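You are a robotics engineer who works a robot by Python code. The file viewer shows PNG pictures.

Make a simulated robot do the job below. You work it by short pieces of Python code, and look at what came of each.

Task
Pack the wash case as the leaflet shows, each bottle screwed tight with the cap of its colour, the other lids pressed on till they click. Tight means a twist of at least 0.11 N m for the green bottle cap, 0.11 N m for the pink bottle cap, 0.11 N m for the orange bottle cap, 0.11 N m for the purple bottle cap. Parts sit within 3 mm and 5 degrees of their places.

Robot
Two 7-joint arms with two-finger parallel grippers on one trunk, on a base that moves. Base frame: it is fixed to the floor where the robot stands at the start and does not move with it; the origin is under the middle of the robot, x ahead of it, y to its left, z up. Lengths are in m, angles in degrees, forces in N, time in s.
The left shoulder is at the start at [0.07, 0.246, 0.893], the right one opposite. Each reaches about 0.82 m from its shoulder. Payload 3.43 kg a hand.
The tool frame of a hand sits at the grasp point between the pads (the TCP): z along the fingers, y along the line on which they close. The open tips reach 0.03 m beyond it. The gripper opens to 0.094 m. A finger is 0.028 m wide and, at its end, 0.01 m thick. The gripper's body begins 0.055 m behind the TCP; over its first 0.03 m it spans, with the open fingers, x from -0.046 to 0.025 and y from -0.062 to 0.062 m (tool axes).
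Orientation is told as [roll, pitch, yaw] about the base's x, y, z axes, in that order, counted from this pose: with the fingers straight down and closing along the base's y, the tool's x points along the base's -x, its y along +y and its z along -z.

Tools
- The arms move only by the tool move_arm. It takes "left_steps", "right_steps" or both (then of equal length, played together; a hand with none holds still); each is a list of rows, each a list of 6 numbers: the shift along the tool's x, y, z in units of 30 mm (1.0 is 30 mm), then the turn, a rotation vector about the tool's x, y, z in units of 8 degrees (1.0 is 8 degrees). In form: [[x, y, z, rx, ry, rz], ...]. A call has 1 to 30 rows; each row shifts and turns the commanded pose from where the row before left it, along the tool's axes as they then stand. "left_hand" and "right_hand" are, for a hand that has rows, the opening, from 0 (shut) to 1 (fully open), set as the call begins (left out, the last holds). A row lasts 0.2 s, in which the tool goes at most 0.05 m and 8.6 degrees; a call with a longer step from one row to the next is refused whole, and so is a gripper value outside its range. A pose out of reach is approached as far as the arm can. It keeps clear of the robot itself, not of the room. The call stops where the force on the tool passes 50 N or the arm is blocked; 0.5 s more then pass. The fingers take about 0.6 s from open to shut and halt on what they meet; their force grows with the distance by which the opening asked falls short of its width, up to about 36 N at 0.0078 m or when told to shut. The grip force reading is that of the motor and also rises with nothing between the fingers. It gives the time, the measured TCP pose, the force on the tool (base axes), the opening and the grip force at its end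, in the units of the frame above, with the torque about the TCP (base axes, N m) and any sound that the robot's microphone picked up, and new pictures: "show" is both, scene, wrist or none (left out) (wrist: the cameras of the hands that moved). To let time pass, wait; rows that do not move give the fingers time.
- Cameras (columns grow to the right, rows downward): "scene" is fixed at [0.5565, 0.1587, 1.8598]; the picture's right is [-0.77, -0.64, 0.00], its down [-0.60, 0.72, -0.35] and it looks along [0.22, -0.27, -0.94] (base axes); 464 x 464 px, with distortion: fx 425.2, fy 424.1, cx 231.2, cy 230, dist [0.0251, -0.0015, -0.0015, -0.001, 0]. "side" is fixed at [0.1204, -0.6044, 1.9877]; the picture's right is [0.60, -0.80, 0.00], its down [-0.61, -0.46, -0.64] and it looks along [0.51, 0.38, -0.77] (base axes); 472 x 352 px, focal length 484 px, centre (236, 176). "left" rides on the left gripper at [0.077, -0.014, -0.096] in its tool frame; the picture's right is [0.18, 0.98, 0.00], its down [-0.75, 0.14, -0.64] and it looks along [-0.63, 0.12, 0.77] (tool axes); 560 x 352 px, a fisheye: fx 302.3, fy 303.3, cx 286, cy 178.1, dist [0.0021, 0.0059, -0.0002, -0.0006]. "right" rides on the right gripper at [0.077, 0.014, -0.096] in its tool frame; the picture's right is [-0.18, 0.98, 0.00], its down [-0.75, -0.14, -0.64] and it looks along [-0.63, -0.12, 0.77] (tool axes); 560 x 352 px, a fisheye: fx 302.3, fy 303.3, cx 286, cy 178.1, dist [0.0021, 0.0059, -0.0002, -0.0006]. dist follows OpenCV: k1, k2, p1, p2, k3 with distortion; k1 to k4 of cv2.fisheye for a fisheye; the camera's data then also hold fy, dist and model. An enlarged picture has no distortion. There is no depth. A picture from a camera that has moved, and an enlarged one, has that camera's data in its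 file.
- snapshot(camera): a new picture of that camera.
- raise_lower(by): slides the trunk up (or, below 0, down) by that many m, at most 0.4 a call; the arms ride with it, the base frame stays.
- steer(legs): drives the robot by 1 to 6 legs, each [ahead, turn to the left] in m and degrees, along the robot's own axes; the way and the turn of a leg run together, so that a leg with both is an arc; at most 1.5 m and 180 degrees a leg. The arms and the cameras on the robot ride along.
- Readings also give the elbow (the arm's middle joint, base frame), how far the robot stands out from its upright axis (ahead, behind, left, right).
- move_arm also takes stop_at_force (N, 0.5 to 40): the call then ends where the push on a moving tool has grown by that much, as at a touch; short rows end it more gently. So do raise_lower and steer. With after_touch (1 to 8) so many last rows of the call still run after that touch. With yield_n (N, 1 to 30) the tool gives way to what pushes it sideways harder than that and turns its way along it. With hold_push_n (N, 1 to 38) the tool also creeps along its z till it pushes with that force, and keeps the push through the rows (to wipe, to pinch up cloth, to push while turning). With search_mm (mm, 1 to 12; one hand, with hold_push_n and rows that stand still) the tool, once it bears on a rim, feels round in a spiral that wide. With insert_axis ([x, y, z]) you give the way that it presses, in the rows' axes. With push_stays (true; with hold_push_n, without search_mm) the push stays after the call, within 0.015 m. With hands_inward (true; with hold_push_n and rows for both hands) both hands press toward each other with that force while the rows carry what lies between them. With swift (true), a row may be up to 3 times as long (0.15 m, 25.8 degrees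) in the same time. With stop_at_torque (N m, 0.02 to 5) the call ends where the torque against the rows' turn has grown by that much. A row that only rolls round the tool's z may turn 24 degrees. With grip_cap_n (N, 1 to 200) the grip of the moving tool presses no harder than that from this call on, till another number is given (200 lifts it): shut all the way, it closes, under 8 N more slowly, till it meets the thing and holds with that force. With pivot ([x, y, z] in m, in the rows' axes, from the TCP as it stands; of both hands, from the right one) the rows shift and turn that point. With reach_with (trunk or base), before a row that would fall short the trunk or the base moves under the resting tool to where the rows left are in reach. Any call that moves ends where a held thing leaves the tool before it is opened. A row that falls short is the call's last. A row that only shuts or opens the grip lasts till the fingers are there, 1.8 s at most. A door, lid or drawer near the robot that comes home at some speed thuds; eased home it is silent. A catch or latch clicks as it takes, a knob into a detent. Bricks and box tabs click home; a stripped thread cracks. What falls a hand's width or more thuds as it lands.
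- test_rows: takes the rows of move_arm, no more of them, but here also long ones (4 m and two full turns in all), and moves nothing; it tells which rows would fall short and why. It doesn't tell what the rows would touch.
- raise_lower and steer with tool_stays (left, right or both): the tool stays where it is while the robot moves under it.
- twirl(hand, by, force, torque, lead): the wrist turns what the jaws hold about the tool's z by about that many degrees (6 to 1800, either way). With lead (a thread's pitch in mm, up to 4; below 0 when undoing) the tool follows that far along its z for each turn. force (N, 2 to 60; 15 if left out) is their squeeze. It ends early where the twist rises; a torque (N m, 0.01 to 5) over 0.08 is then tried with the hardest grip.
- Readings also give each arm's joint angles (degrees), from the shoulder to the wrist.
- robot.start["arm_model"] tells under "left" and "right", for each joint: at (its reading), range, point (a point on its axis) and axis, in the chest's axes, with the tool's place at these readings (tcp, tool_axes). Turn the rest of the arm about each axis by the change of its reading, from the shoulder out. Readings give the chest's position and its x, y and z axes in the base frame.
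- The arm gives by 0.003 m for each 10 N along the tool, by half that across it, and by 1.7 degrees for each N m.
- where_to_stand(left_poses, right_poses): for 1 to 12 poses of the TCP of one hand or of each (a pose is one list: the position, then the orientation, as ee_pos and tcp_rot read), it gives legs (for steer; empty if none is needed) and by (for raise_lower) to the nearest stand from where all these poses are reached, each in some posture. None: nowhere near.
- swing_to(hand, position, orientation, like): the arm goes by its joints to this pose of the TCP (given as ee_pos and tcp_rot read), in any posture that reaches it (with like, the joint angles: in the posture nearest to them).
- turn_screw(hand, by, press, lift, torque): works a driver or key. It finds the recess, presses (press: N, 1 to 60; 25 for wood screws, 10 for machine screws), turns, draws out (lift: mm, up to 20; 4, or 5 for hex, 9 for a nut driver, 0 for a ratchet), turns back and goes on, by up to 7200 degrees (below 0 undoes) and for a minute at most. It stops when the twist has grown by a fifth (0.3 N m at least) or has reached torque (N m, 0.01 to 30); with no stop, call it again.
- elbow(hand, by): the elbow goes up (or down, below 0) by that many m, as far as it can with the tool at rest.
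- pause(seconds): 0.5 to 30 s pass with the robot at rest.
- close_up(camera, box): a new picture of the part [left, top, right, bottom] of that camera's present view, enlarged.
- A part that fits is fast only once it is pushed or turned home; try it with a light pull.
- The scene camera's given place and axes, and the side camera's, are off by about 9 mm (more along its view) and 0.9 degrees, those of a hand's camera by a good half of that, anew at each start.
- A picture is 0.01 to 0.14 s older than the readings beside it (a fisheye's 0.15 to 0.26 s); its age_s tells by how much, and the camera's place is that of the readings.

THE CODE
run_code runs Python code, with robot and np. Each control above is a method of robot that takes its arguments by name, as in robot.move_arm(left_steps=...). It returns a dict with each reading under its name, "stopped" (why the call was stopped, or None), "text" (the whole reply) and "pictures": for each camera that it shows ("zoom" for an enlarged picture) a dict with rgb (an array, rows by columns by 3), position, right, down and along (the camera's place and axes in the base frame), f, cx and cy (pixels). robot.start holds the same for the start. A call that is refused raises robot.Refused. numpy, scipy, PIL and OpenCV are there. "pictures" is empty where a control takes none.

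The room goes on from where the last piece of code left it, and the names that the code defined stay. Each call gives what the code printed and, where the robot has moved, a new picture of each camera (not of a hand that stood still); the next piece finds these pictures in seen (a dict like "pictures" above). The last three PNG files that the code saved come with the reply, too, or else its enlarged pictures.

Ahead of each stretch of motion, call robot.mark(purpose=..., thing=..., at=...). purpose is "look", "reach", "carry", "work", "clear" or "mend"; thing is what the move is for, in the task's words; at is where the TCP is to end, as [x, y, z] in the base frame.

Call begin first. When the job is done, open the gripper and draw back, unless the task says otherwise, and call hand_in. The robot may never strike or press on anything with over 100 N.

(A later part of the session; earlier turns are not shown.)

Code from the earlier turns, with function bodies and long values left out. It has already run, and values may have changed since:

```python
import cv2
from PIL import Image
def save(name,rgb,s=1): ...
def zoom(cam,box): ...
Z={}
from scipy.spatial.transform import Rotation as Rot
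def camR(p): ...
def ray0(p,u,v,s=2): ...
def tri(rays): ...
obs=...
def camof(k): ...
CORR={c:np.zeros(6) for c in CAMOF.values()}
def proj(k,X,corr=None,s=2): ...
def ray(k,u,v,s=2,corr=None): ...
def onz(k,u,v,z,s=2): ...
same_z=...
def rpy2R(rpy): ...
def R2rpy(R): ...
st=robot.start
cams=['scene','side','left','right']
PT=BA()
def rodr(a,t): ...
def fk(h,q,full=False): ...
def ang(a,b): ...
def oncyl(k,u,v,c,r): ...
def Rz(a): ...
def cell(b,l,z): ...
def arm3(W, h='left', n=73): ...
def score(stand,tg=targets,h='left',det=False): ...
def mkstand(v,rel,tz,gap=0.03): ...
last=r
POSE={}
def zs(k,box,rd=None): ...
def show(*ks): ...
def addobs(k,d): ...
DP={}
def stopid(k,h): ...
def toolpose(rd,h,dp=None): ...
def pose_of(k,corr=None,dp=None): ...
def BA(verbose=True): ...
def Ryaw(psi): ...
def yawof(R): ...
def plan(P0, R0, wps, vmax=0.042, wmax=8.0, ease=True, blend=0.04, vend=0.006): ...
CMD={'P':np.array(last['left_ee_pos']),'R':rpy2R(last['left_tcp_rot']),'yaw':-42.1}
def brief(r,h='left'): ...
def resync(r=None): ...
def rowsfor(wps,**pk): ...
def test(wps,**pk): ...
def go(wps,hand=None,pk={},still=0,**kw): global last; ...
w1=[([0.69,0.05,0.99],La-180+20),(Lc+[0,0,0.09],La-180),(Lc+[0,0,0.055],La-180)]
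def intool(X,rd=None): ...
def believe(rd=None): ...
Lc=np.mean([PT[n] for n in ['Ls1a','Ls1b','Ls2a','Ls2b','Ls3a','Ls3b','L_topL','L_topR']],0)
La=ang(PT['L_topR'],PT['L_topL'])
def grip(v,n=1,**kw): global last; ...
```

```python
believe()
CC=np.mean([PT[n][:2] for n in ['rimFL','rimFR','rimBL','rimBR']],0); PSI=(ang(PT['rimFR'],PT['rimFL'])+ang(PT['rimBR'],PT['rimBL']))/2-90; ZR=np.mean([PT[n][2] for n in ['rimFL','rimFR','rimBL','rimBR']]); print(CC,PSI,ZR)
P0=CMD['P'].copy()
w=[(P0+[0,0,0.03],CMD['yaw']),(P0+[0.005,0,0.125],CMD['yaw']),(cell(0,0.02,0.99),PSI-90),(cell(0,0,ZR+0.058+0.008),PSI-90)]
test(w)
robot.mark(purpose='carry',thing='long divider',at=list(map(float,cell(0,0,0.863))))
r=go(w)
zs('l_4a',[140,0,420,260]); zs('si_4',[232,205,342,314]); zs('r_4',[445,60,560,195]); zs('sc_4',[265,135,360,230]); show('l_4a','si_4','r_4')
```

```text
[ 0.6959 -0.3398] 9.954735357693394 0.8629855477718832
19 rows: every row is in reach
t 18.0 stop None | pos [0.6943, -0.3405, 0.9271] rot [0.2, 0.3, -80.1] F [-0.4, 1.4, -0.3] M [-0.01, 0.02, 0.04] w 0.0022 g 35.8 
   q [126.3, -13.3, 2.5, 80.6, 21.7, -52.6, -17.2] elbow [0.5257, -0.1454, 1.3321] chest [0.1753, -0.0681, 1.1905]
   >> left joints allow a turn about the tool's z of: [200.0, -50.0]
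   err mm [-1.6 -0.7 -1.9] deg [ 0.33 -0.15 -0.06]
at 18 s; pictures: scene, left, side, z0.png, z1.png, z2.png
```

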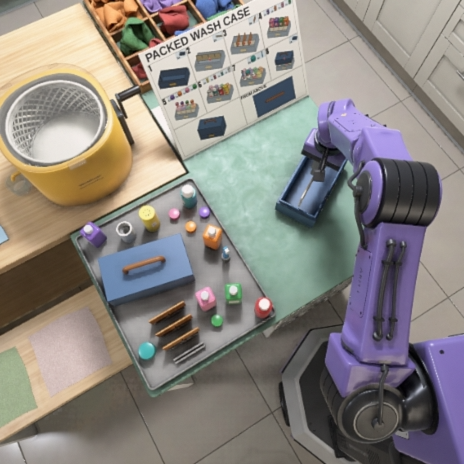

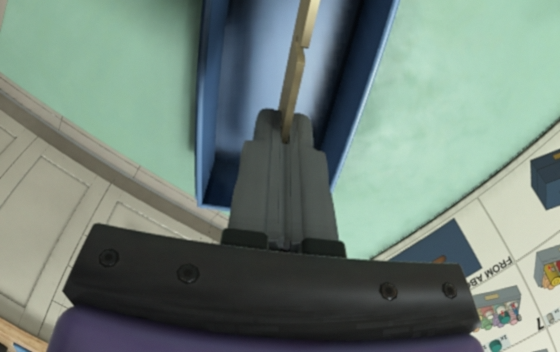

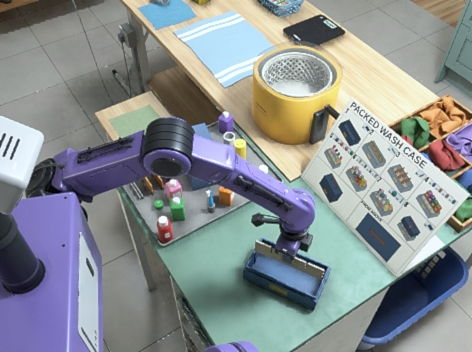

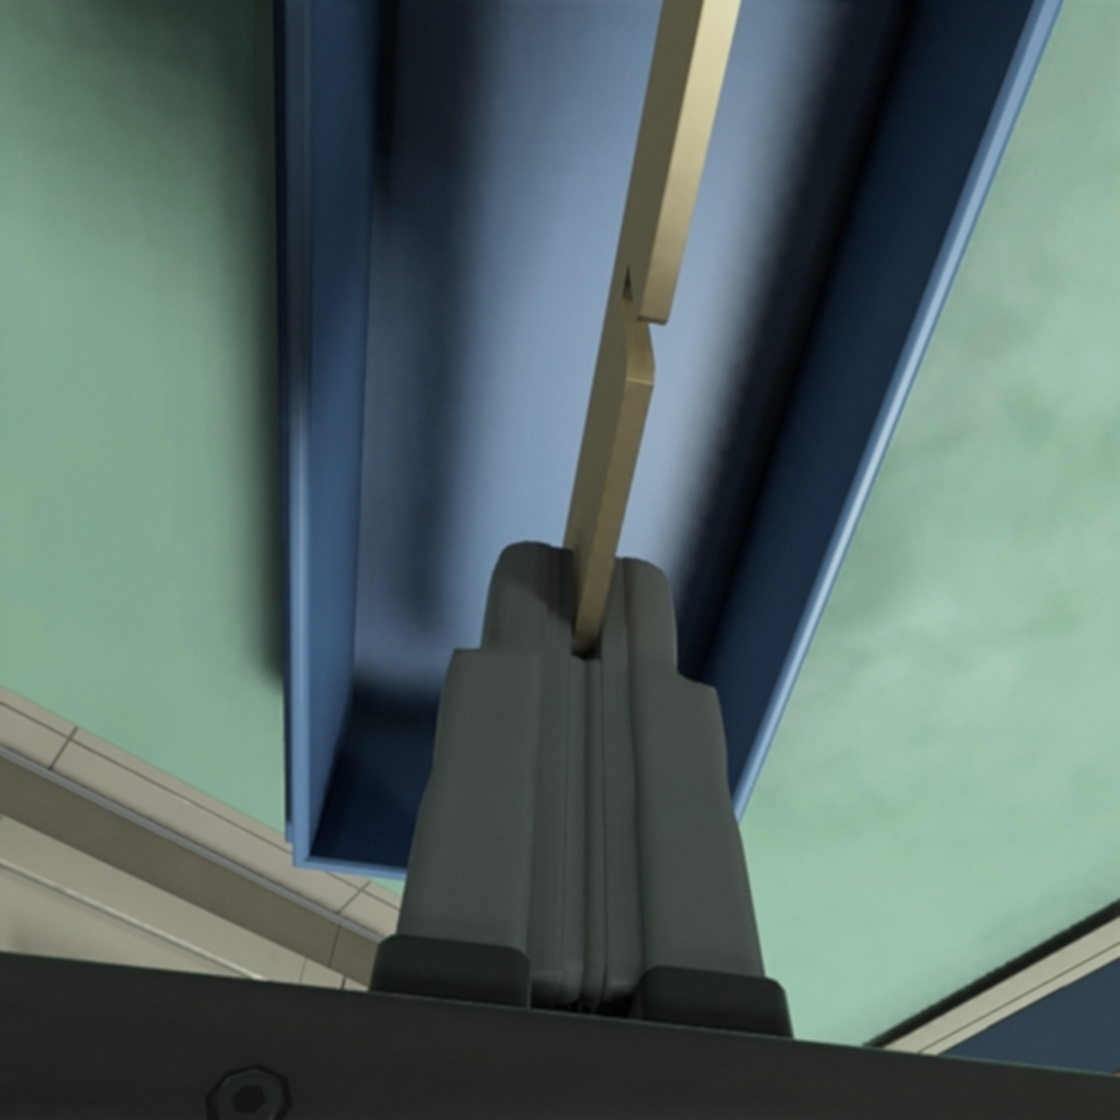

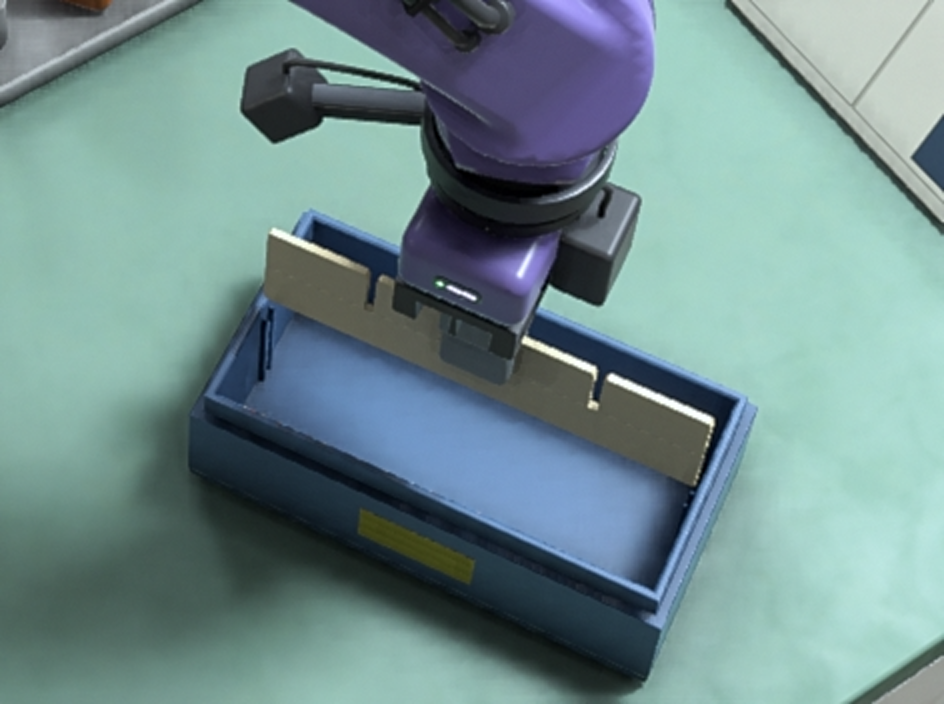

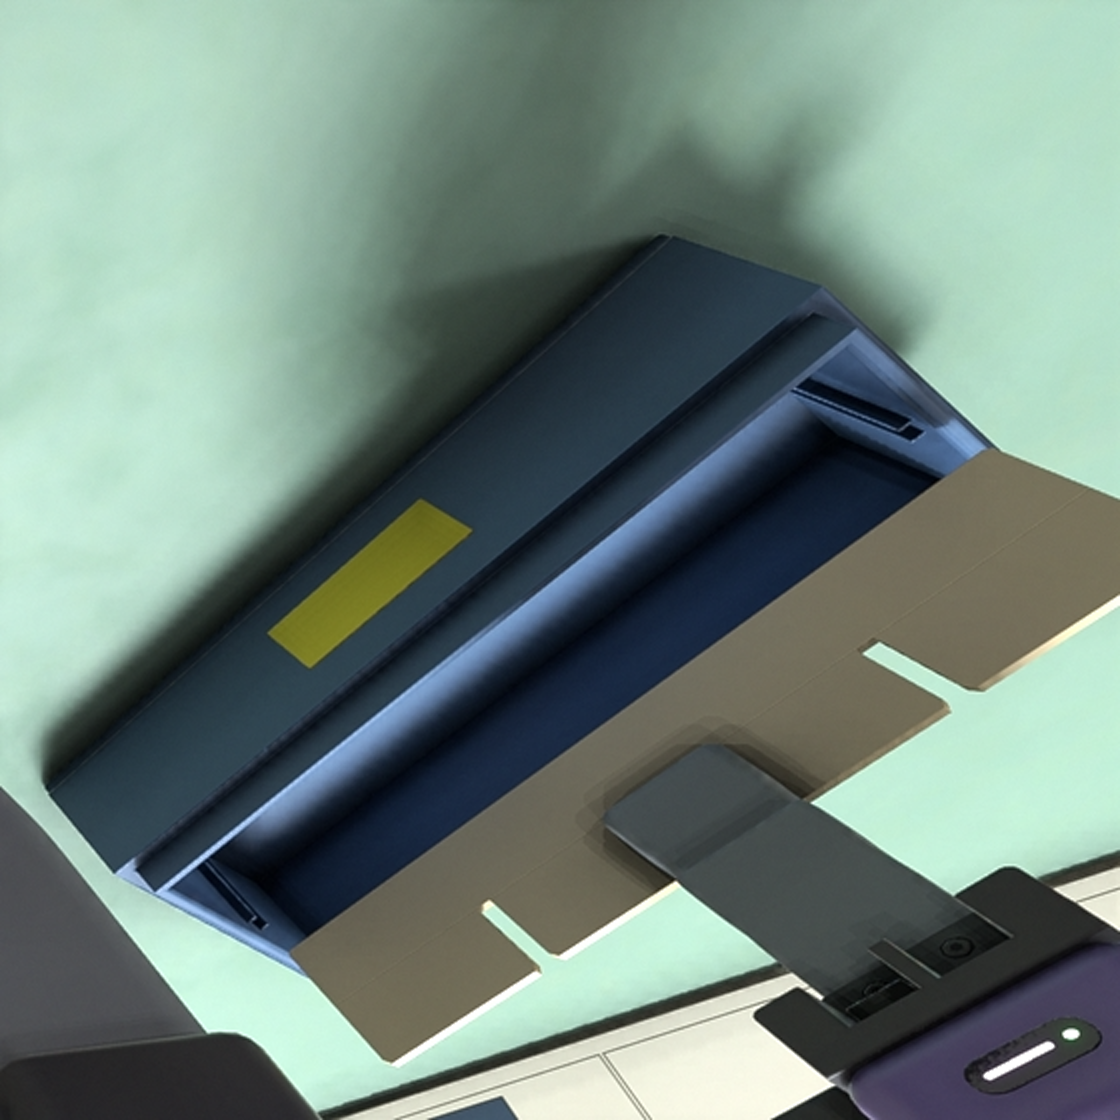

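```python
from scipy.ndimage import map_coordinates, gaussian_filter
class Ob:
    def __init__(s,name,R,t): s.name=name;s.R=R;s.t=np.array(t,float);s.segs=[];s.circ=[];s.cyl=[];s.boxes=[];s.csol=[]
    def seg(s,a,b,n): s.segs.append((a,b,n)); return s
    def rect(s,hx,hy,z,nx,ny,c=(0,0)):
        x,y=c
        s.seg((x-hx,y-hy,z),(x+hx,y-hy,z),nx);s.seg((x-hx,y+hy,z),(x+hx,y+hy,z),nx);s.seg((x-hx,y-hy,z),(x-hx,y+hy,z),ny);s.seg((x+hx,y-hy,z),(x+hx,y+hy,z),ny); return s
    def box(s,lo,hi): s.boxes.append((np.minimum(lo,hi),np.maximum(lo,hi))); return s
    def pts(s,o):
        P=[];T=[]
        for a,b,n in s.segs:
            a=np.array(a,float);b=np.array(b,float);t=(np.arange(n)+.75)/(n+.5); P.append(a+np.outer(t,b-a)); T.append(np.tile((b-a)/np.linalg.norm(b-a),(n,1)))
        for c,r,n in s.circ:
            t=np.arange(n)*2*np.pi/n; P.append(np.array(c)+r*np.stack([np.cos(t),np.sin(t),0*t],1)); T.append(np.stack([-np.sin(t),np.cos(t),0*t],1))
        ol=(o-s.t)@s.R
        for c,r,z0,z1,n in s.cyl:
            d=ol[:2]-c; D=np.linalg.norm(d); a0=np.arctan2(d[1],d[0]); da=np.arccos(min(r/max(D,1e-6),1))
            for a in(a0+da,a0-da):
                z=z0+(z1-z0)*(np.arange(n)+.75)/(n+.5); P.append(np.stack([0*z+c[0]+r*np.cos(a),0*z+c[1]+r*np.sin(a),z],1)); T.append(np.tile([0,0,1.],(n,1)))
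        if not P: return np.zeros((0,3)),np.zeros((0,3))
        return np.concatenate(P)@s.R.T+s.t,np.concatenate(T)@s.R.T
    def hides(s,o,X,e=0.00025):
        ol=(o-s.t)@s.R; d=(X-s.t)@s.R-ol; h=np.zeros(len(X),bool); d=np.where(np.abs(d)<1e-12,1e-12,d)
        for lo,hi in s.boxes:
            t0=(lo+e-ol)/d;t1=(hi-e-ol)/d; tn=np.minimum(t0,t1).max(1);tf=np.maximum(t0,t1).min(1); h|=(tn<tf)&(tn<1)&(tf>0)
        for c,r,z0,z1 in s.csol:
            oc=ol[:2]-c;a=(d[:,:2]**2).sum(1);b=d[:,:2]@oc;cc=oc@oc-(r-e)**2;D=b*b-a*cc;sq=np.sqrt(np.maximum(D,0))
            ta=(min(z0,z1)+e-ol[2])/d[:,2];tb=(max(z0,z1)-e-ol[2])/d[:,2]; tn=np.maximum((-b-sq)/a,np.minimum(ta,tb));tf=np.minimum((-b+sq)/a,np.maximum(ta,tb)); h|=(D>0)&(tn<tf)&(tn<1)&(tf>0)
        return h
def rv(p,n): return Rot.from_rotvec(np.radians([p.get(n+'.rx',0),p.get(n+'.ry',0),0])).as_matrix()@Rz(p.get(n+'.a',0))
def tv(p,n): return np.array([p.get(n+'.x',0),p.get(n+'.y',0),p.get(n+'.z',0)])/1000
PAR={'case.x':CC[0]*1e3,'case.y':CC[1]*1e3,'case.z':802.8,'case.a':PSI,'Bo':49.7,'Lo':97.8,'Hr':60.2,'Bl':54.1,'Ll':102.,'Hl':48.7,'Bi':46.2,'Li':94.3,'Hf':3.,
     'dH':50.,'dT':3.,'dL':93.4,'dC':45.9,'pitch':47.6}
def m_case(p):
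    o=Ob('case',rv(p,'case'),tv(p,'case')); g=lambda k:p[k]/1000
    Bo,Lo,Hr,Bl,Ll,Hl,Bi,Li=map(g,['Bo','Lo','Hr','Bl','Ll','Hl','Bi','Li'])
    o.rect(Bo,Lo,Hr,24,44).rect(Bl,Ll,Hl,24,44).rect(Bi,Li,Hr-0.0012,24,44)
    for sx in(1,-1):
        for sy in(1,-1): o.seg((sx*Bl,sy*Ll,0.004),(sx*Bl,sy*Ll,Hl),10)
        o.box((sx*Bi,-Lo,0),(sx*Bo,Lo,Hr-.0012)).box((-Bo,sx*Li,0),(Bo,sx*Lo,Hr-.0012)).box((sx*Bi,-Ll,0),(sx*Bl,Ll,Hl)).box((-Bl,sx*Li,0),(Bl,sx*Ll,Hl))
    return o
def m_div(p,name,R,t,long):
    # origin: middle of the top edge, x along it, z up
    o=Ob(name,R,t); H=p['dH']/1000;T=p['dT']/2000;L=p['dL' if long else 'dC']/1000;pi=p['pitch']/1000
    cuts=[(-L+.001,-pi-.003),(-pi+.003,-.003),(.003,pi-.003),(pi+.003,L-.001)] if long else [(-L+.001,L-.001)]
    for sy in(T,-T):
        for a,b in cuts: o.seg((a,sy,0),(b,sy,0),10 if long else 24)
        o.seg((-L+.002,sy,-H),(-.004,sy,-H),20 if long else 10).seg((.004,sy,-H),(L-.002,sy,-H),20 if long else 10)
        for sx in(L,-L): o.seg((sx,sy,-H+.002),(sx,sy,-.001),12)
        if long:
            for c in(-pi,0,pi):
                for sx in(.0019,-.0019): o.seg((c+sx,sy,-.025),(c+sx,sy,-.004),4)
        else:
            for sx in(.0019,-.0019): o.seg((sx,sy,-H+.004),(sx,sy,-.026),5)
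    if long:
        for a,b in [(-L,-pi-.0019),(-pi+.0019,-.0019),(.0019,pi-.0019),(pi+.0019,L)]: o.box((a,-T,-H),(b,T,0))
        o.box((-L,-T,-H),(L,T,-.025))
    else: o.box((-L,-T,-H),(-.0019,T,0)).box((.0019,-T,-H),(L,T,0)).box((-L,-T,-.025),(L,T,0))
    return o
def m_grip(P,R,w):
    o=Ob('grip',R,P); w=w/2
    for s in(1,-1): o.box((-.0152,s*(w-.001),-.06),(.0152,s*(w+.0115),.031)).box((-.0165,s*(w-.001),-.062),(.0165,s*(w+.018),.012))
    o.box((-.026,-.053,-.13),(.026,.053,-.054)).box((-.062,-.018,-.11),(-.02,.018,-.065)).box((-.046,-.046,-.30),(.046,.046,-.10)).box((-.02,-.066,-.075),(.02,.066,-.046 if w>.03 else -.056))
    return o
def dkey(rd,h): return 'dp_%s_%.2f'%(h,rd['time'])
def getdp(p,rd,h):
    k=dkey(rd,h); return np.array([p.get(k+'.%d'%i,0.) for i in range(6)])
def tool(p,rd,h='left'):
    d=getdp(p,rd,h); return np.array(rd[h+'_ee_pos'])+d[:3]/1000,Rot.from_rotvec(np.radians(d[3:])).as_matrix()@rpy2R(rd[h+'_tcp_rot'])
def campose(p,k):
    z=Z[k];cam=camof(k); c=np.array([p['cam_%s.%d'%(cam,i)] for i in range(6)])
    if '_R' not in z: z['_R']=camR(z)
    o=np.array(z['position'])+z['_R']@c[:3]/1000; R=z['_R']@Rot.from_rotvec(np.radians(c[3:])).as_matrix()
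    if cam in('left','right'):
        d=getdp(p,POSE[k],cam); P=np.array(POSE[k][cam+'_ee_pos']); Rd=Rot.from_rotvec(np.radians(d[3:])).as_matrix(); o=P+d[:3]/1000+Rd@(o-P); R=Rd@R
    return o,R
def pull_BA():
    for c in cams:
        for i in range(6): PAR['cam_%s.%d'%(c,i)]=CORR[c][i]*(1000 if i<3 else 180/np.pi)
    for (t,h),d in DP.items():
        for i in range(6): PAR['dp_%s_%.2f.%d'%(h,t,i)]=d[i]*(1000 if i<3 else 180/np.pi)
pull_BA()
def pj(p,k,X,cp=None):
    o,R=cp or campose(p,k); z=Z[k]; Y=(np.atleast_2d(X)-o)@R; return np.array([z['cx'],z['cy']])+z['f']*Y[:,:2]/Y[:,2:],Y[:,2]
def rayp(k,u,v,s=2):
    o,R=campose(PAR,k); z=Z[k]; d=R@np.array([(u/s-z['cx'])/z['f'],(v/s-z['cy'])/z['f'],1.]); return o,d/np.linalg.norm(d)
def samples(p,k,world):
    cp=campose(p,k); obs_=world(p,k); L=[o.pts(cp[0]) for o in obs_]
    return cp,obs_,np.concatenate([l[0] for l in L]),np.concatenate([l[1] for l in L]),np.concatenate([[i]*len(l[0]) for i,l in enumerate(L)]).astype(int)
MASK={}
def measure(p,k,world,wmm):
    cp,ob,X,T,oi=samples(p,k,world); z=Z[k]; uv,dep=pj(p,k,X,cp); t2=pj(p,k,X+T*1e-4,cp)[0]-uv; ln=np.linalg.norm(t2,axis=1); t2/=ln[:,None]+1e-12; n=np.stack([-t2[:,1],t2[:,0]],1)
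    H,W=z['rgb'].shape[:2]; ok=(dep>0.02)&(uv[:,0]>4)&(uv[:,0]<W-4)&(uv[:,1]>4)&(uv[:,1]<H-4)&(ln>0.15*1e-4*z['f']/np.abs(dep))
    for o in ob: ok&=~o.hides(cp[0],X)
    for poly in MASK.get(k,[]): ok&=np.array([cv2.pointPolygonTest(np.array(poly,np.float32)/2,(float(a),float(b)),False)<0 for a,b in uv])
    if '_g' not in z: z['_g']=gaussian_filter(np.sqrt(z['rgb'].astype(float)),(0.6,0.6,0))
    idx=np.where(ok)[0]; 
    if len(idx)==0: return idx,np.zeros((0,2)),np.zeros((0,2)),np.zeros(0),uv,ok,oi
    wpx=np.maximum(wmm/1000*z['f']/dep[idx],1.5); S=np.linspace(-1,1,41); off=wpx[:,None]*1.3*S
    def samp(o_):
        acc=0
        for ta in(-1.5,0,1.5):
            Q=uv[idx,None,:]+o_[...,None]*n[idx,None,:]+ta*t2[idx,None,:]-0.5
            acc=acc+np.stack([map_coordinates(z['_g'][...,c],[Q[...,1],Q[...,0]],order=1,mode='nearest') for c in range(3)],-1)
        return acc/3
    G=np.linalg.norm(samp(off+.6)-samp(off-.6),axis=-1)
    pk=np.zeros_like(G); pk[:,1:-1]=np.where((G[:,1:-1]>=G[:,:-2])&(G[:,1:-1]>G[:,2:]),G[:,1:-1],0)
    sc=pk*np.exp(-(S*1.3)**2*1.2); j=np.clip(sc.argmax(1),1,39); ar=np.arange(len(idx)); g0,g1,g2=G[ar,j-1],G[ar,j],G[ar,j+1]
    dl=np.clip(0.5*(g0-g2)/np.minimum(g0-2*g1+g2,-1e-9),-1,1); d=off[ar,j]+dl*wpx*1.3/20; good=pk[ar,j]>0.35
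    wgt=np.minimum(g1/1.5,1)/np.sqrt(0.35**2+(0.00012*z['f']/dep[idx])**2)
    return idx[good],(uv[idx]+d[:,None]*n[idx])[good],n[idx][good],wgt[good],uv,ok,oi
def fit(keys,world,free,ws=(2,1.2,0.7,0.5),extra=None,quiet=False,down=0.35):
    # free: name -> (mean or None, sd)
    names=list(free); mu=np.array([PAR.get(n,0.) if free[n][0] is None else free[n][0] for n in names]); sd=np.array([free[n][1] for n in names])
    for n,m in zip(names,mu): PAR.setdefault(n,m)
    for w in ws:
        M={k:measure(PAR,k,world,w) for k in keys}
        def res(x):
            p=dict(PAR);p.update(zip(names,x)); r=[]
            for k in keys:
                idx,m,n,wg=M[k][:4]; cp,ob,X,T,oi=samples(p,k,world); r.append(((pj(p,k,X[idx],cp)[0]-m)*n).sum(1)*wg)
            return np.concatenate(r),(np.array(extra(p)) if extra else np.zeros(0))
        x=np.array([PAR[n] for n in names]); r0,e0=res(x); J=[];E=[]
        for i in range(len(x)):
            y=x.copy();y[i]+=0.01;r1,e1=res(y);J.append((r1-r0)/.01);E.append((e1-e0)/.01)
        J=np.array(J).T;E=np.array(E).T.reshape(len(e0),len(x)); dx=np.zeros(len(x)); c=max(1.0,w*2)
        for it in range(12):
            r=r0+J@dx; W=down**2/(1+(r/c)**2)**2
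            A=J.T@(J*W[:,None])+np.diag(1/sd**2)+E.T@E; dx=-np.linalg.solve(A,J.T@(W*r0)+(x-mu)/sd**2+E.T@e0)
        PAR.update(zip(names,map(float,x+dx)))
    s=np.sqrt(np.diag(np.linalg.inv(A)))
    if not quiet:
        print('n',{k:len(M[k][0]) for k in keys},'med|r|',np.median(np.abs(r)).round(2))
        print('  '.join('%s=%.2f(%.2f)'%(n,PAR[n],e) for n,e in zip(names,s) if not n.startswith('dp_')))
        for k in sorted({n.rsplit('.',1)[0] for n in names if n.startswith('dp_')}): print('  ',k,np.array([PAR[k+'.%d'%i] for i in range(6)]).round(2),np.array([s[names.index(k+'.%d'%i)] for i in range(6)]).round(2))
def overlay(k,world,name,s=2):
    idx,m,n,wg,uv,ok,oi=measure(PAR,k,world,0.5); im=cv2.resize(Z[k]['rgb'],None,fx=s,fy=s,interpolation=cv2.INTER_CUBIC); cols=[(255,0,0),(255,0,255),(0,255,255),(255,255,0),(0,255,0),(255,128,0)]
    for q,i in zip(uv[ok],oi[ok]): cv2.circle(im,(int((q[0]*s-.5)*16),int((q[1]*s-.5)*16)),22,cols[i%6],-1,cv2.LINE_AA,4)
    Image.fromarray(im).save(name)
def dpfree(rd,h='left',sp=0.5,sr=0.08): return {dkey(rd,h)+'.%d'%i:(0.,sp if i<3 else sr) for i in range(6)}
FLIP=np.diag([1.,-1,-1])
def held(p,rd,n):
    P,R=tool(p,rd); return R@FLIP@rv(p,n),P+R@FLIP@tv(p,n)   # frame: x = tool x, z up
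PAR.update({'hL.x':-1.5,'hL.y':0,'hL.z':-8.3,'hL.a':0,'hL.rx':0,'hL.ry':0})
def world(p,k):
    rd=POSE[k]; W=[m_case(p),m_grip(*tool(p,rd),rd['left_width'])]
    if rd['time']>17: W.append(m_div(p,'L',*held(p,rd,'hL'),True))
    return W
MASK['sc_4']=[]
show('sc_4'); overlay('r_4',world,'z1.png'); overlay('l_4a',world,'z2.png')
```

```text
at 18 s; pictures: z0.png, z1.png, z2.png
```

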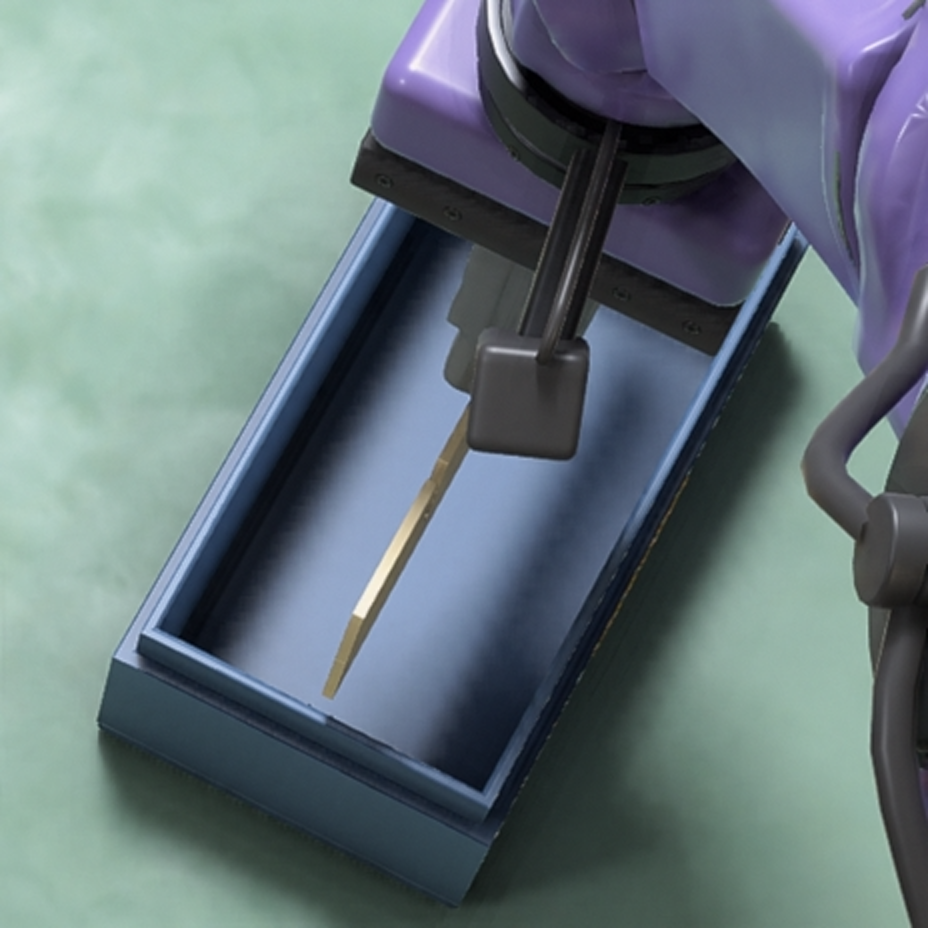

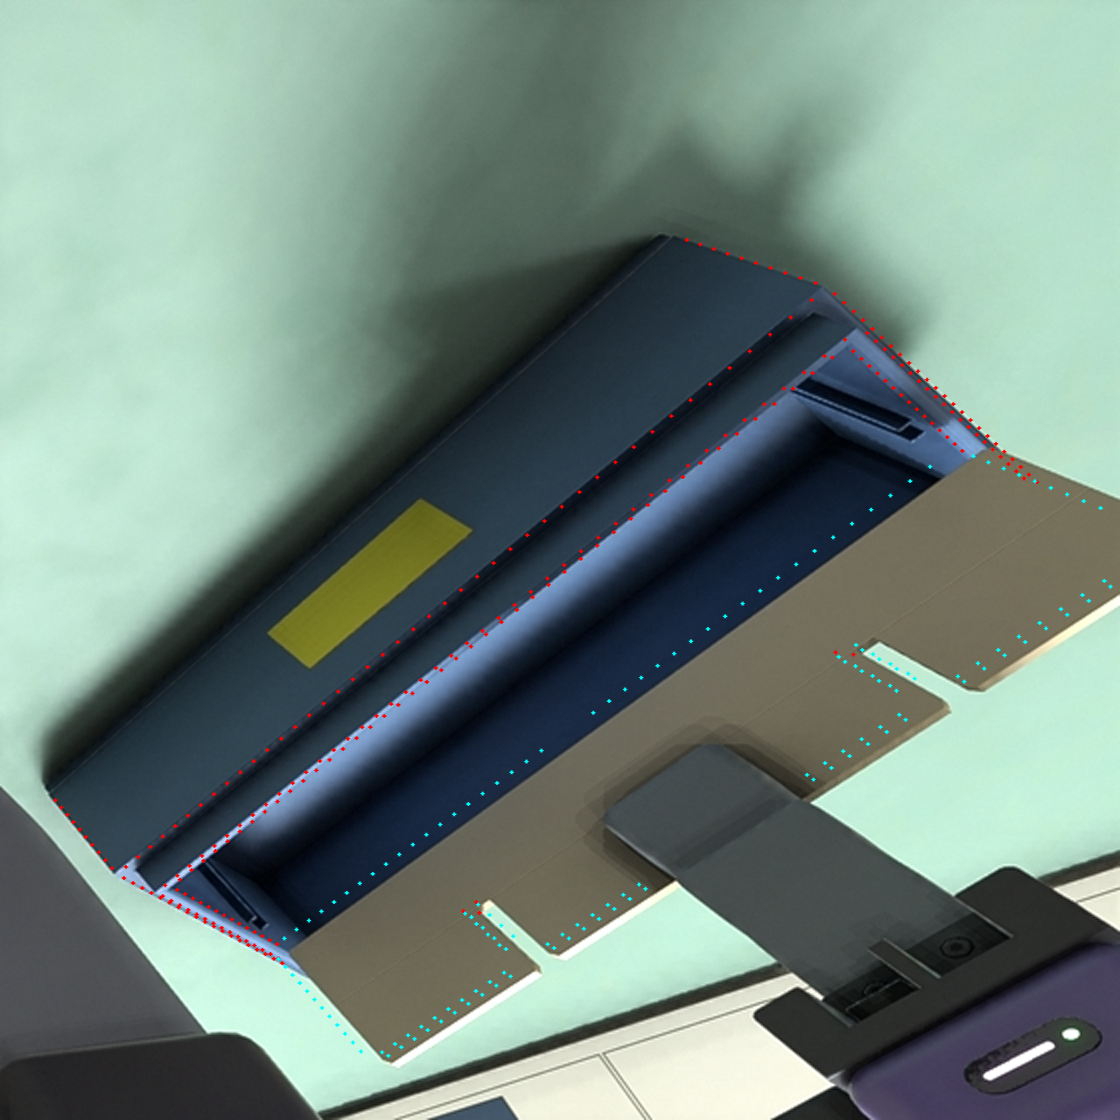

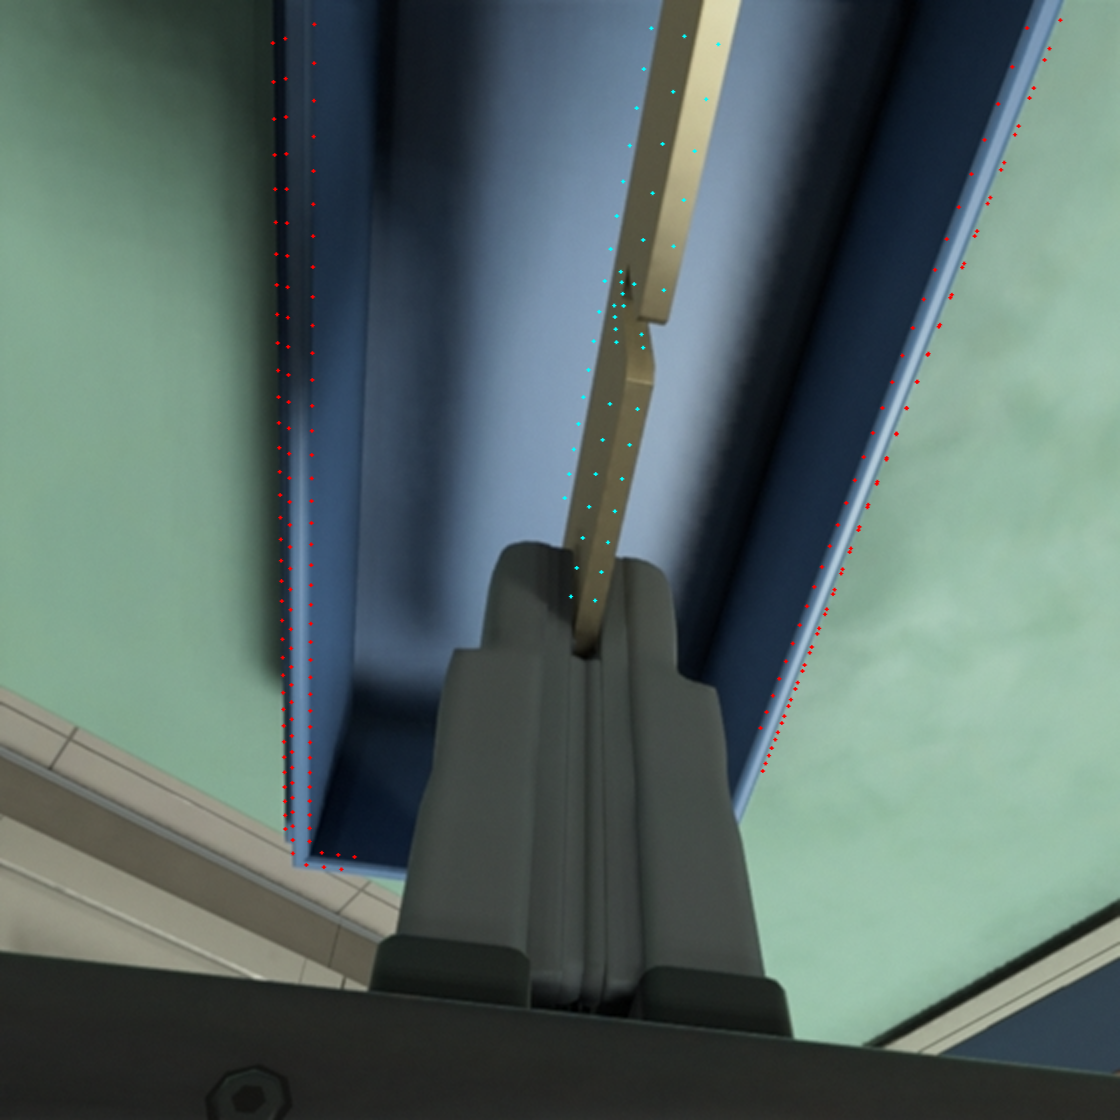

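```python
def camfree(sp=1.0,sr=0.08):
    return {'cam_%s.%d'%(c,i):(CORR[c][i]*(1000 if i<3 else 180/np.pi),sp if i<3 else sr) for c in cams for i in range(6)}
def posefree(n,sp,sa,sr=None,z=True):
    d={n+'.x':(None,sp),n+'.y':(None,sp),n+'.a':(None,sa)}
    if z: d[n+'.z']=(None,sp)
    if sr: d.update({n+'.rx':(0.,sr),n+'.ry':(0.,sr)})
    return d
MASK['sc_4']=[[(455,100),(640,100),(590,470),(455,470)],[(640,0),(928,0),(928,928),(800,600),(780,230)]]
MASK['sc_1grip']=[]
S4=last; S1=POSE['l_1case']
PAR['hL.z']=-5.
kc=['sc_case','si_case','r_case','l_1case','r_1case','sc_ribR']
def world(p,k):
    rd=POSE[k]; W=[m_case(p),m_grip(*tool(p,rd),rd['left_width'])]
    if camof(k)=='right': W.append(m_grip(*tool(p,rd,'right'),0.094))
    if rd['time']>17: W.append(m_div(p,'L',*held(p,rd,'hL'),True))
    return W
fr={**posefree('case',1,0.3),**{k:(None,1.) for k in ['Bo','Lo','Hr','Bl','Ll','Hl','Bi','Li']},**dpfree(st,'right'),**dpfree(S1),**dpfree(S1,'right'),**camfree()}
fit(kc,world,fr,ws=(0.8,0.6,0.5))
k4=['l_4a','si_4','r_4','sc_4']
fit(k4,world,{**posefree('hL',3,1,1),**dpfree(S4,'left',1,0.15),**dpfree(S4,'right'),'dH':(None,1),'dL':(None,1),'dT':(None,.3),'pitch':(None,.3)},ws=(3,2,1.2,0.7,0.5))
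overlay('r_4',world,'z0.png'); overlay('l_4a',world,'z1.png'); overlay('si_4',world,'z2.png')
```

```text
n {'sc_case': 402, 'si_case': 394, 'r_case': 193, 'l_1case': 338, 'r_1case': 357, 'sc_ribR': 175} med|r| 0.4
case.x=695.64(0.60)  case.y=-339.89(0.56)  case.a=9.96(0.05)  case.z=802.90(0.77)  Bo=49.65(0.06)  Lo=97.58(0.10)  Hr=60.63(0.63)  Bl=53.97(0.07)  Ll=102.22(0.11)  Hl=48.37(0.64)  Bi=47.02(0.07)  Li=94.25(0.10)  cam_scene.0=-2.35(0.83)  cam_scene.1=11.21(0.82)  cam_scene.2=5.68(0.80)  cam_scene.3=-1.57(0.05)  cam_scene.4=-0.04(0.05)  cam_scene.5=0.17(0.06)  cam_side.0=6.49(0.87)  cam_side.1=4.08(0.88)  cam_side.2=2.76(0.83)  cam_side.3=-0.16(0.04)  cam_side.4=-0.26(0.04)  cam_side.5=-0.01(0.06)  cam_left.0=3.53(0.68)  cam_left.1=-0.62(0.69)  cam_left.2=0.33(0.68)  cam_left.3=-0.30(0.07)  cam_left.4=-0.13(0.07)  cam_left.5=-0.03(0.07)  cam_right.0=7.49(0.62)  cam_right.1=0.05(0.72)  cam_right.2=4.40(0.66)  cam_right.3=0.05(0.06)  cam_right.4=0.43(0.06)  cam_right.5=-0.32(0.06)
   dp_left_8.20 [ 0.05  0.04 -0.04 -0.    0.   -0.  ] [0.47 0.46 0.47 0.07 0.08 0.06]
   dp_right_0.00 [ 0.    0.02  0.07  0.   -0.   -0.01] [0.45 0.44 0.45 0.07 0.07 0.06]
   dp_right_8.20 [ 0.07  0.01 -0.08  0.    0.01  0.02] [0.44 0.45 0.45 0.06 0.06 0.06]
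n {'l_4a': 235, 'si_4': 472, 'r_4': 351, 'sc_4': 344} med|r| 0.56
hL.x=0.51(0.57)  hL.y=-1.38(0.17)  hL.a=0.23(0.15)  hL.z=-6.80(0.31)  hL.rx=0.19(0.17)  hL.ry=-0.17(0.19)  dH=49.94(0.20)  dL=94.42(0.14)  dT=2.98(0.12)  pitch=47.67(0.21)
   dp_left_18.00 [-0.05  0.26  2.01  0.04  0.02 -0.05] [0.16 0.56 0.19 0.12 0.1  0.06]
   dp_right_18.00 [-0.2   0.05 -0.03  0.01  0.02  0.02] [0.37 0.4  0.4  0.06 0.05 0.05]
at 18 s; pictures: z0.png, z1.png, z2.png
```

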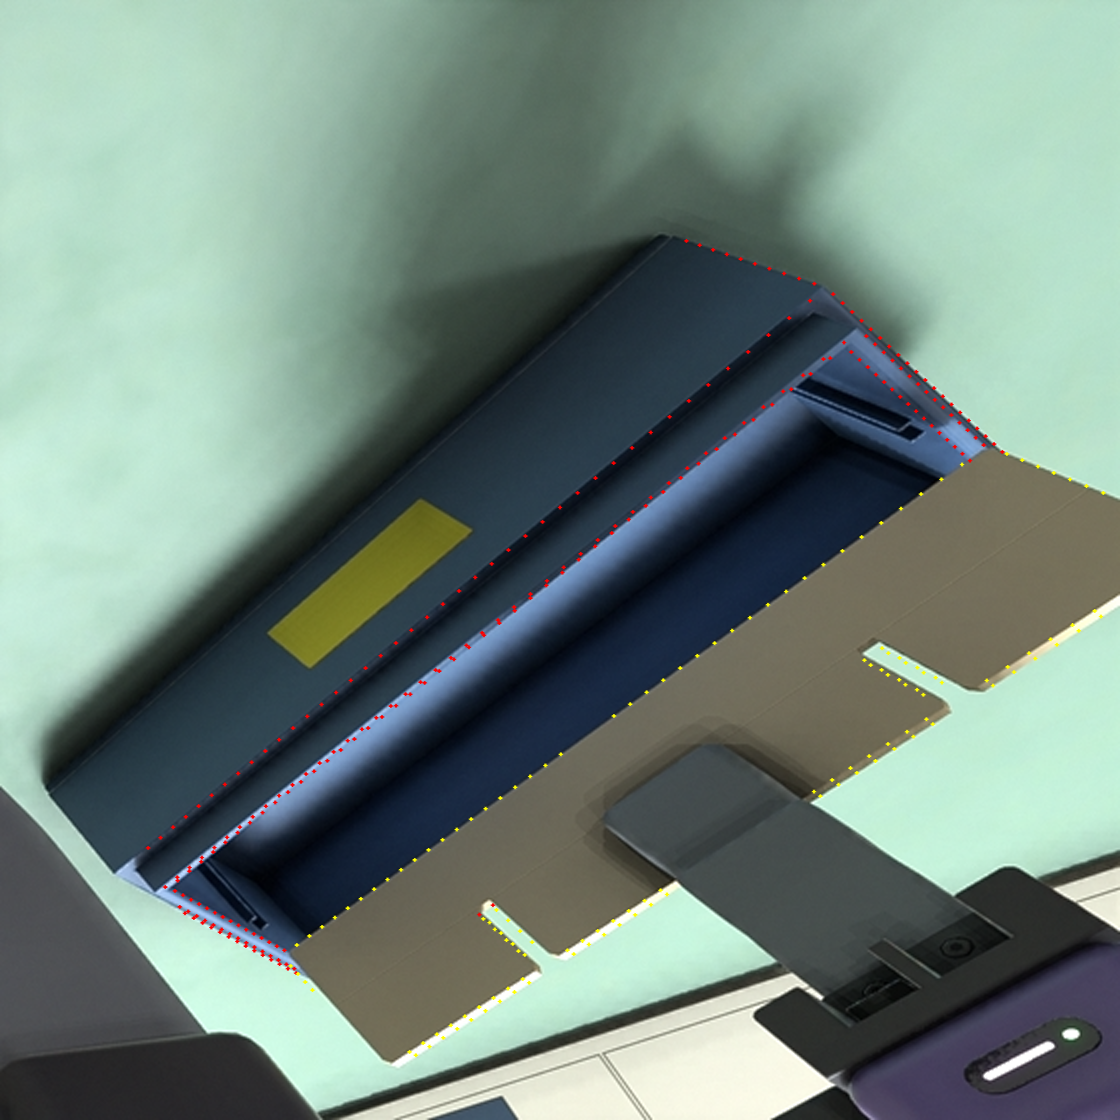

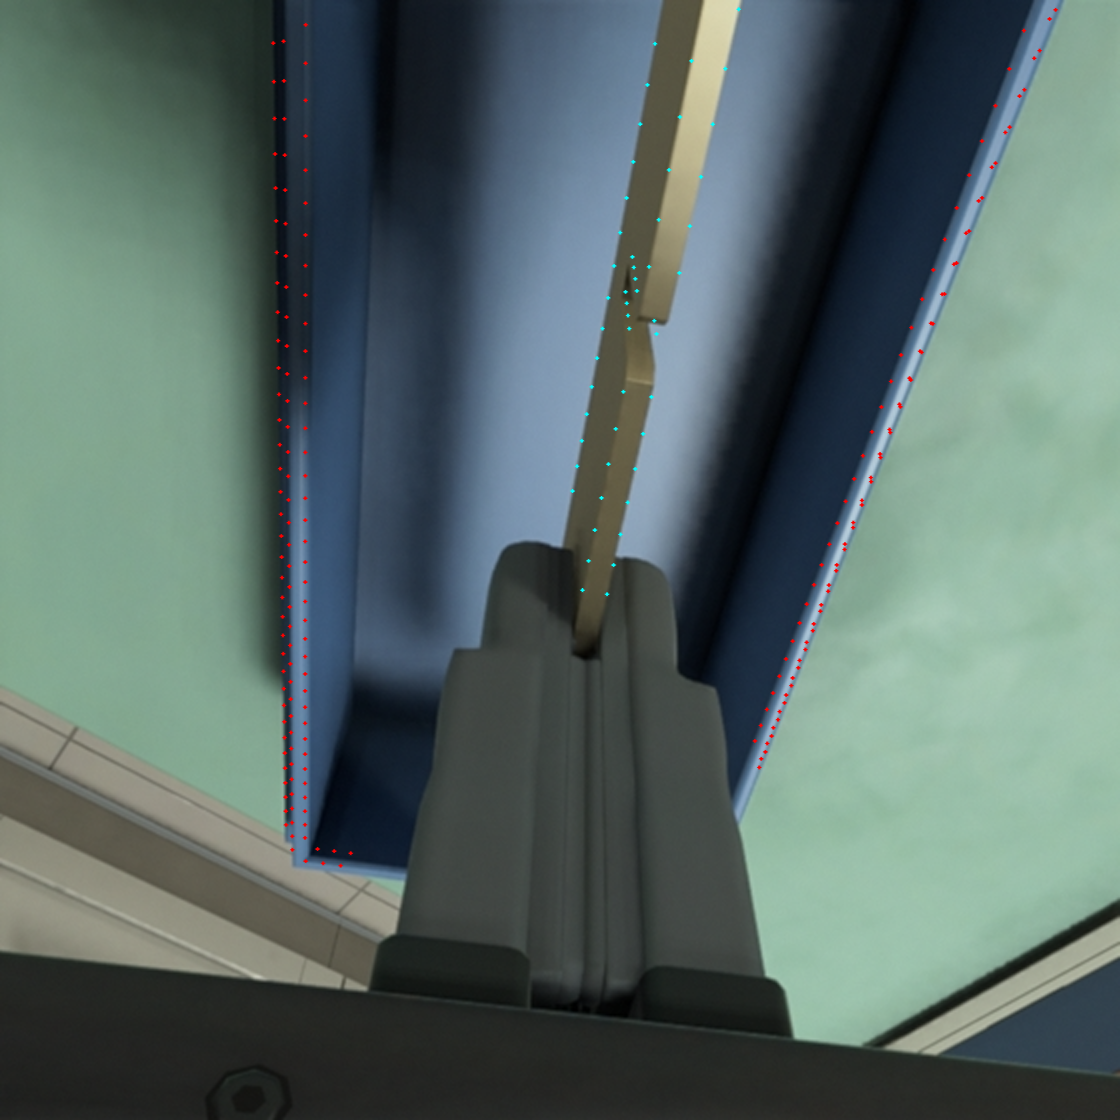

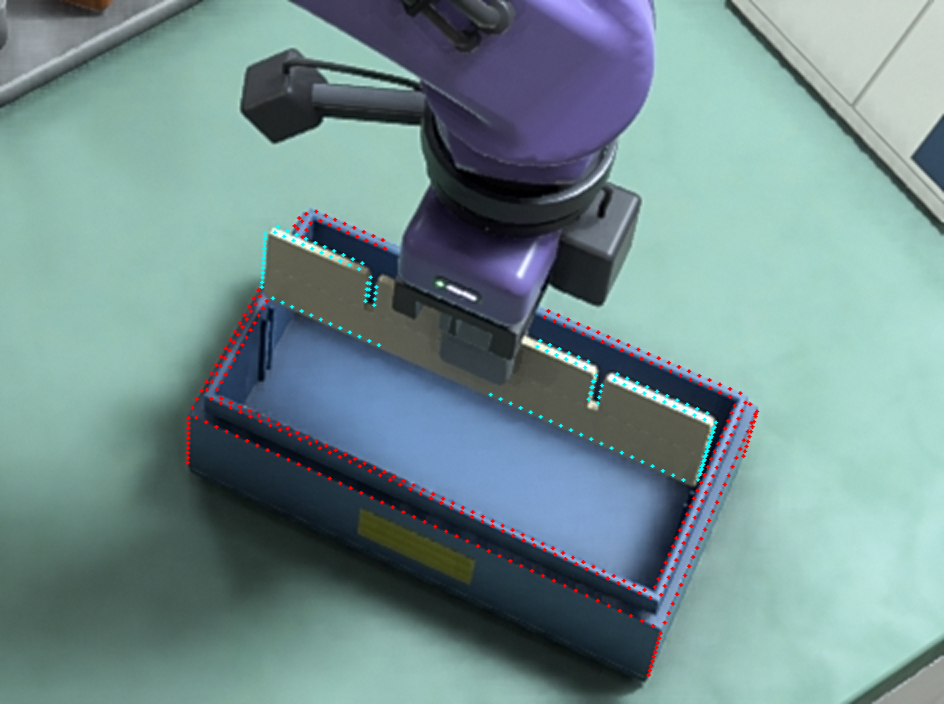

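```python
def measure(p,k,world,wmm):
    cp,ob,X,T,oi=samples(p,k,world); z=Z[k]; uv,dep=pj(p,k,X,cp); t2=pj(p,k,X+T*1e-4,cp)[0]-uv; ln=np.linalg.norm(t2,axis=1); t2/=ln[:,None]+1e-12
    V=X-cp[0];V/=np.linalg.norm(V,axis=1)[:,None]; N3=np.cross(V,T);N3/=np.linalg.norm(N3,axis=1)[:,None]+1e-12
    H,W=z['rgb'].shape[:2]; ok=(dep>0.02)&(uv[:,0]>4)&(uv[:,0]<W-4)&(uv[:,1]>4)&(uv[:,1]<H-4)&(ln>0.15*1e-4*z['f']/np.abs(dep))
    side=np.zeros(len(X))
    for i,o in enumerate(ob):
        m=oi==i
        if not m.any(): continue
        a=o.hides(cp[0],X[m]+N3[m]*0.0009+V[m]*0.007,0); b=o.hides(cp[0],X[m]-N3[m]*0.0009+V[m]*0.007,0)
        a0=o.hides(cp[0],X[m]+N3[m]*0.00015+V[m]*0.007,0); b0=o.hides(cp[0],X[m]-N3[m]*0.00015+V[m]*0.007,0)
        side[m]=np.where(~a&~a0&b,1,np.where(~b&~b0&a,-1,0))
    ok&=side!=0; N3=N3*side[:,None]
    for i,o in enumerate(ob):
        ok&=~o.hides(cp[0],X)
        m=oi!=i; ok[m]&=~o.hides(cp[0],X[m]+N3[m]*0.0012)&~o.hides(cp[0],X[m]-N3[m]*0.0012)
    n=np.stack([-t2[:,1],t2[:,0]],1); n*=np.where(((pj(p,k,X+N3*1e-4,cp)[0]-uv)*n).sum(1)<0,-1,1)[:,None]
    for poly in MASK.get(k,[]): ok&=np.array([cv2.pointPolygonTest(np.array(poly,np.float32)/2,(float(a),float(b)),False)<0 for a,b in uv])
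    if '_g' not in z: z['_g']=gaussian_filter(np.sqrt(z['rgb'].astype(float)),(0.6,0.6,0))
    idx=np.where(ok)[0]
    if len(idx)==0: return idx,np.zeros((0,2)),np.zeros((0,2)),np.zeros(0),uv,ok,oi
    wpx=np.maximum(wmm/1000*z['f']/dep[idx],1.5); S=np.linspace(-1,1,41); off=wpx[:,None]*1.3*S
    def samp(o_):
        acc=0
        for ta in(-1.5,0,1.5):
            Q=uv[idx,None,:]+o_[...,None]*n[idx,None,:]+ta*t2[idx,None,:]-0.5
            acc=acc+np.stack([map_coordinates(z['_g'][...,c],[Q[...,1],Q[...,0]],order=1,mode='nearest') for c in range(3)],-1)
        return acc/3
    D=samp(off+.6)-samp(off-.6); Dm=D.mean(-1,keepdims=True); G=np.sqrt((Dm[...,0]**2)*3+9*((D-Dm)**2).sum(-1))
    pk=np.zeros_like(G); pk[:,1:-1]=np.where((G[:,1:-1]>=G[:,:-2])&(G[:,1:-1]>G[:,2:]),G[:,1:-1],0)
    sc=np.sqrt(pk)*(pk>0.35*pk.max(1,keepdims=True))*np.exp(-(S*1.3)**2*0.5+0.5*S); j=np.clip(sc.argmax(1),1,39); ar=np.arange(len(idx)); g0,g1,g2=G[ar,j-1],G[ar,j],G[ar,j+1]
    dl=np.clip(0.5*(g0-g2)/np.minimum(g0-2*g1+g2,-1e-9),-1,1); d=off[ar,j]+dl*wpx*1.3/20; good=pk[ar,j]>0.4
    wgt=np.minimum(g1/1.5,1)/np.sqrt(0.35**2+(0.00012*z['f']/dep[idx])**2)
    return idx[good],(uv[idx]+d[:,None]*n[idx])[good],n[idx][good],wgt[good],uv,ok,oi
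def ontoolplane(k,u,v,ax,val):
    o,d=rayp(k,u,v);P,R=tool(PAR,POSE[k]);o=(o-P)@R;d=d@R; return (o+d*(val-o[ax])/d[ax])*1000
for nm,a,b,x in [('step',(453,650),(716,688),.015),('base',(385,936),(781,980),.0155),('tip',(572,549),(618,557),.0135)]:
    print(nm,ontoolplane('l_4a',*a,0,x).round(2),ontoolplane('l_4a',*b,0,x).round(2))
print(ontoolplane('l_2b',302,406,0,.0135),ontoolplane('l_2b',738,481,0,.0135), ontoolplane('l_2a',355,635,0,.015),ontoolplane('l_2a',808,702,0,.015))
pull_BA()
PAR.update({'Bo':49.7,'Lo':97.8,'Hr':60.2,'Bl':54.1,'Ll':102.,'Hl':48.7,'Bi':46.2,'Li':94.3,'case.x':CC[0]*1e3,'case.y':CC[1]*1e3,'case.z':802.8})
fr={**posefree('case',1,0.3),**{k:(None,1.) for k in ['Bo','Lo','Hr','Bl','Ll','Hl','Bi','Li']},**dpfree(st,'right'),**dpfree(S1),**dpfree(S1,'right'),**camfree()}
fit(kc,world,fr,ws=(0.8,0.6,0.5))
for i in range(6): PAR[dkey(S4,'left')+'.%d'%i]=0
fit(k4,world,{**posefree('hL',3,1,1),**dpfree(S4,'left',1,0.15),**dpfree(S4,'right'),'dH':(None,1),'dL':(None,1),'dT':(None,.3),'pitch':(None,.3)},ws=(2,1.2,0.7,0.5))
overlay('l_1case',world,'z0.png'); overlay('l_4a',world,'z1.png'); overlay('sc_4',world,'z2.png')
```

```text
step [ 15.   -14.03  -4.98] [15.   16.11 -4.27]
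base [ 15.5  -14.91 -46.2 ] [ 15.5   17.38 -45.73]
tip [13.5  -0.9  25.96] [13.5   5.55 25.94]
[ 13.5    -14.0174  28.3626] [13.5   12.728 28.374] [ 15.     -27.1396  -3.2508] [15.     26.103  -2.3231]
n {'sc_case': 298, 'si_case': 174, 'r_case': 72, 'l_1case': 238, 'r_1case': 136, 'sc_ribR': 133} med|r| 0.38
case.x=696.06(0.63)  case.y=-339.99(0.58)  case.a=9.95(0.06)  case.z=802.78(0.78)  Bo=49.99(0.08)  Lo=97.85(0.17)  Hr=59.73(0.66)  Bl=54.41(0.08)  Ll=101.96(0.14)  Hl=49.15(0.67)  Bi=46.21(0.11)  Li=93.93(0.16)  cam_scene.0=-2.36(0.84)  cam_scene.1=11.27(0.84)  cam_scene.2=5.77(0.85)  cam_scene.3=-1.57(0.05)  cam_scene.4=-0.04(0.05)  cam_scene.5=0.16(0.06)  cam_side.0=6.46(0.88)  cam_side.1=4.17(0.88)  cam_side.2=2.97(0.88)  cam_side.3=-0.17(0.04)  cam_side.4=-0.26(0.04)  cam_side.5=-0.00(0.06)  cam_left.0=3.48(0.70)  cam_left.1=-0.22(0.71)  cam_left.2=0.03(0.69)  cam_left.3=-0.30(0.07)  cam_left.4=-0.13(0.07)  cam_left.5=-0.04(0.07)  cam_right.0=7.16(0.70)  cam_right.1=-0.09(0.75)  cam_right.2=4.32(0.70)  cam_right.3=0.03(0.07)  cam_right.4=0.42(0.06)  cam_right.5=-0.34(0.06)
   dp_left_8.20 [ 0.07  0.01  0.08 -0.    0.   -0.  ] [0.47 0.47 0.47 0.08 0.08 0.07]
   dp_right_0.00 [ 0.04  0.1   0.09  0.01 -0.01  0.  ] [0.46 0.45 0.46 0.07 0.07 0.07]
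   dp_right_8.20 [-0.1  -0.05 -0.11 -0.02  0.02  0.02] [0.45 0.46 0.46 0.07 0.07 0.06]
n {'l_4a': 162, 'si_4': 235, 'r_4': 196, 'sc_4': 244} med|r| 0.55
hL.x=0.66(0.80)  hL.y=-1.58(0.20)  hL.a=0.32(0.16)  hL.z=-7.65(0.37)  hL.rx=0.36(0.33)  hL.ry=-0.22(0.21)  dH=48.14(0.22)  dL=94.35(0.17)  dT=2.94(0.24)  pitch=47.67(0.20)
   dp_left_18.00 [ 0.04  0.09  0.94  0.01  0.03 -0.  ] [0.21 0.78 0.24 0.13 0.11 0.07]
   dp_right_18.00 [-0.15  0.    0.14 -0.   -0.01  0.02] [0.39 0.4  0.41 0.06 0.05 0.05]
at 18 s; pictures: z0.png, z1.png, z2.png
```

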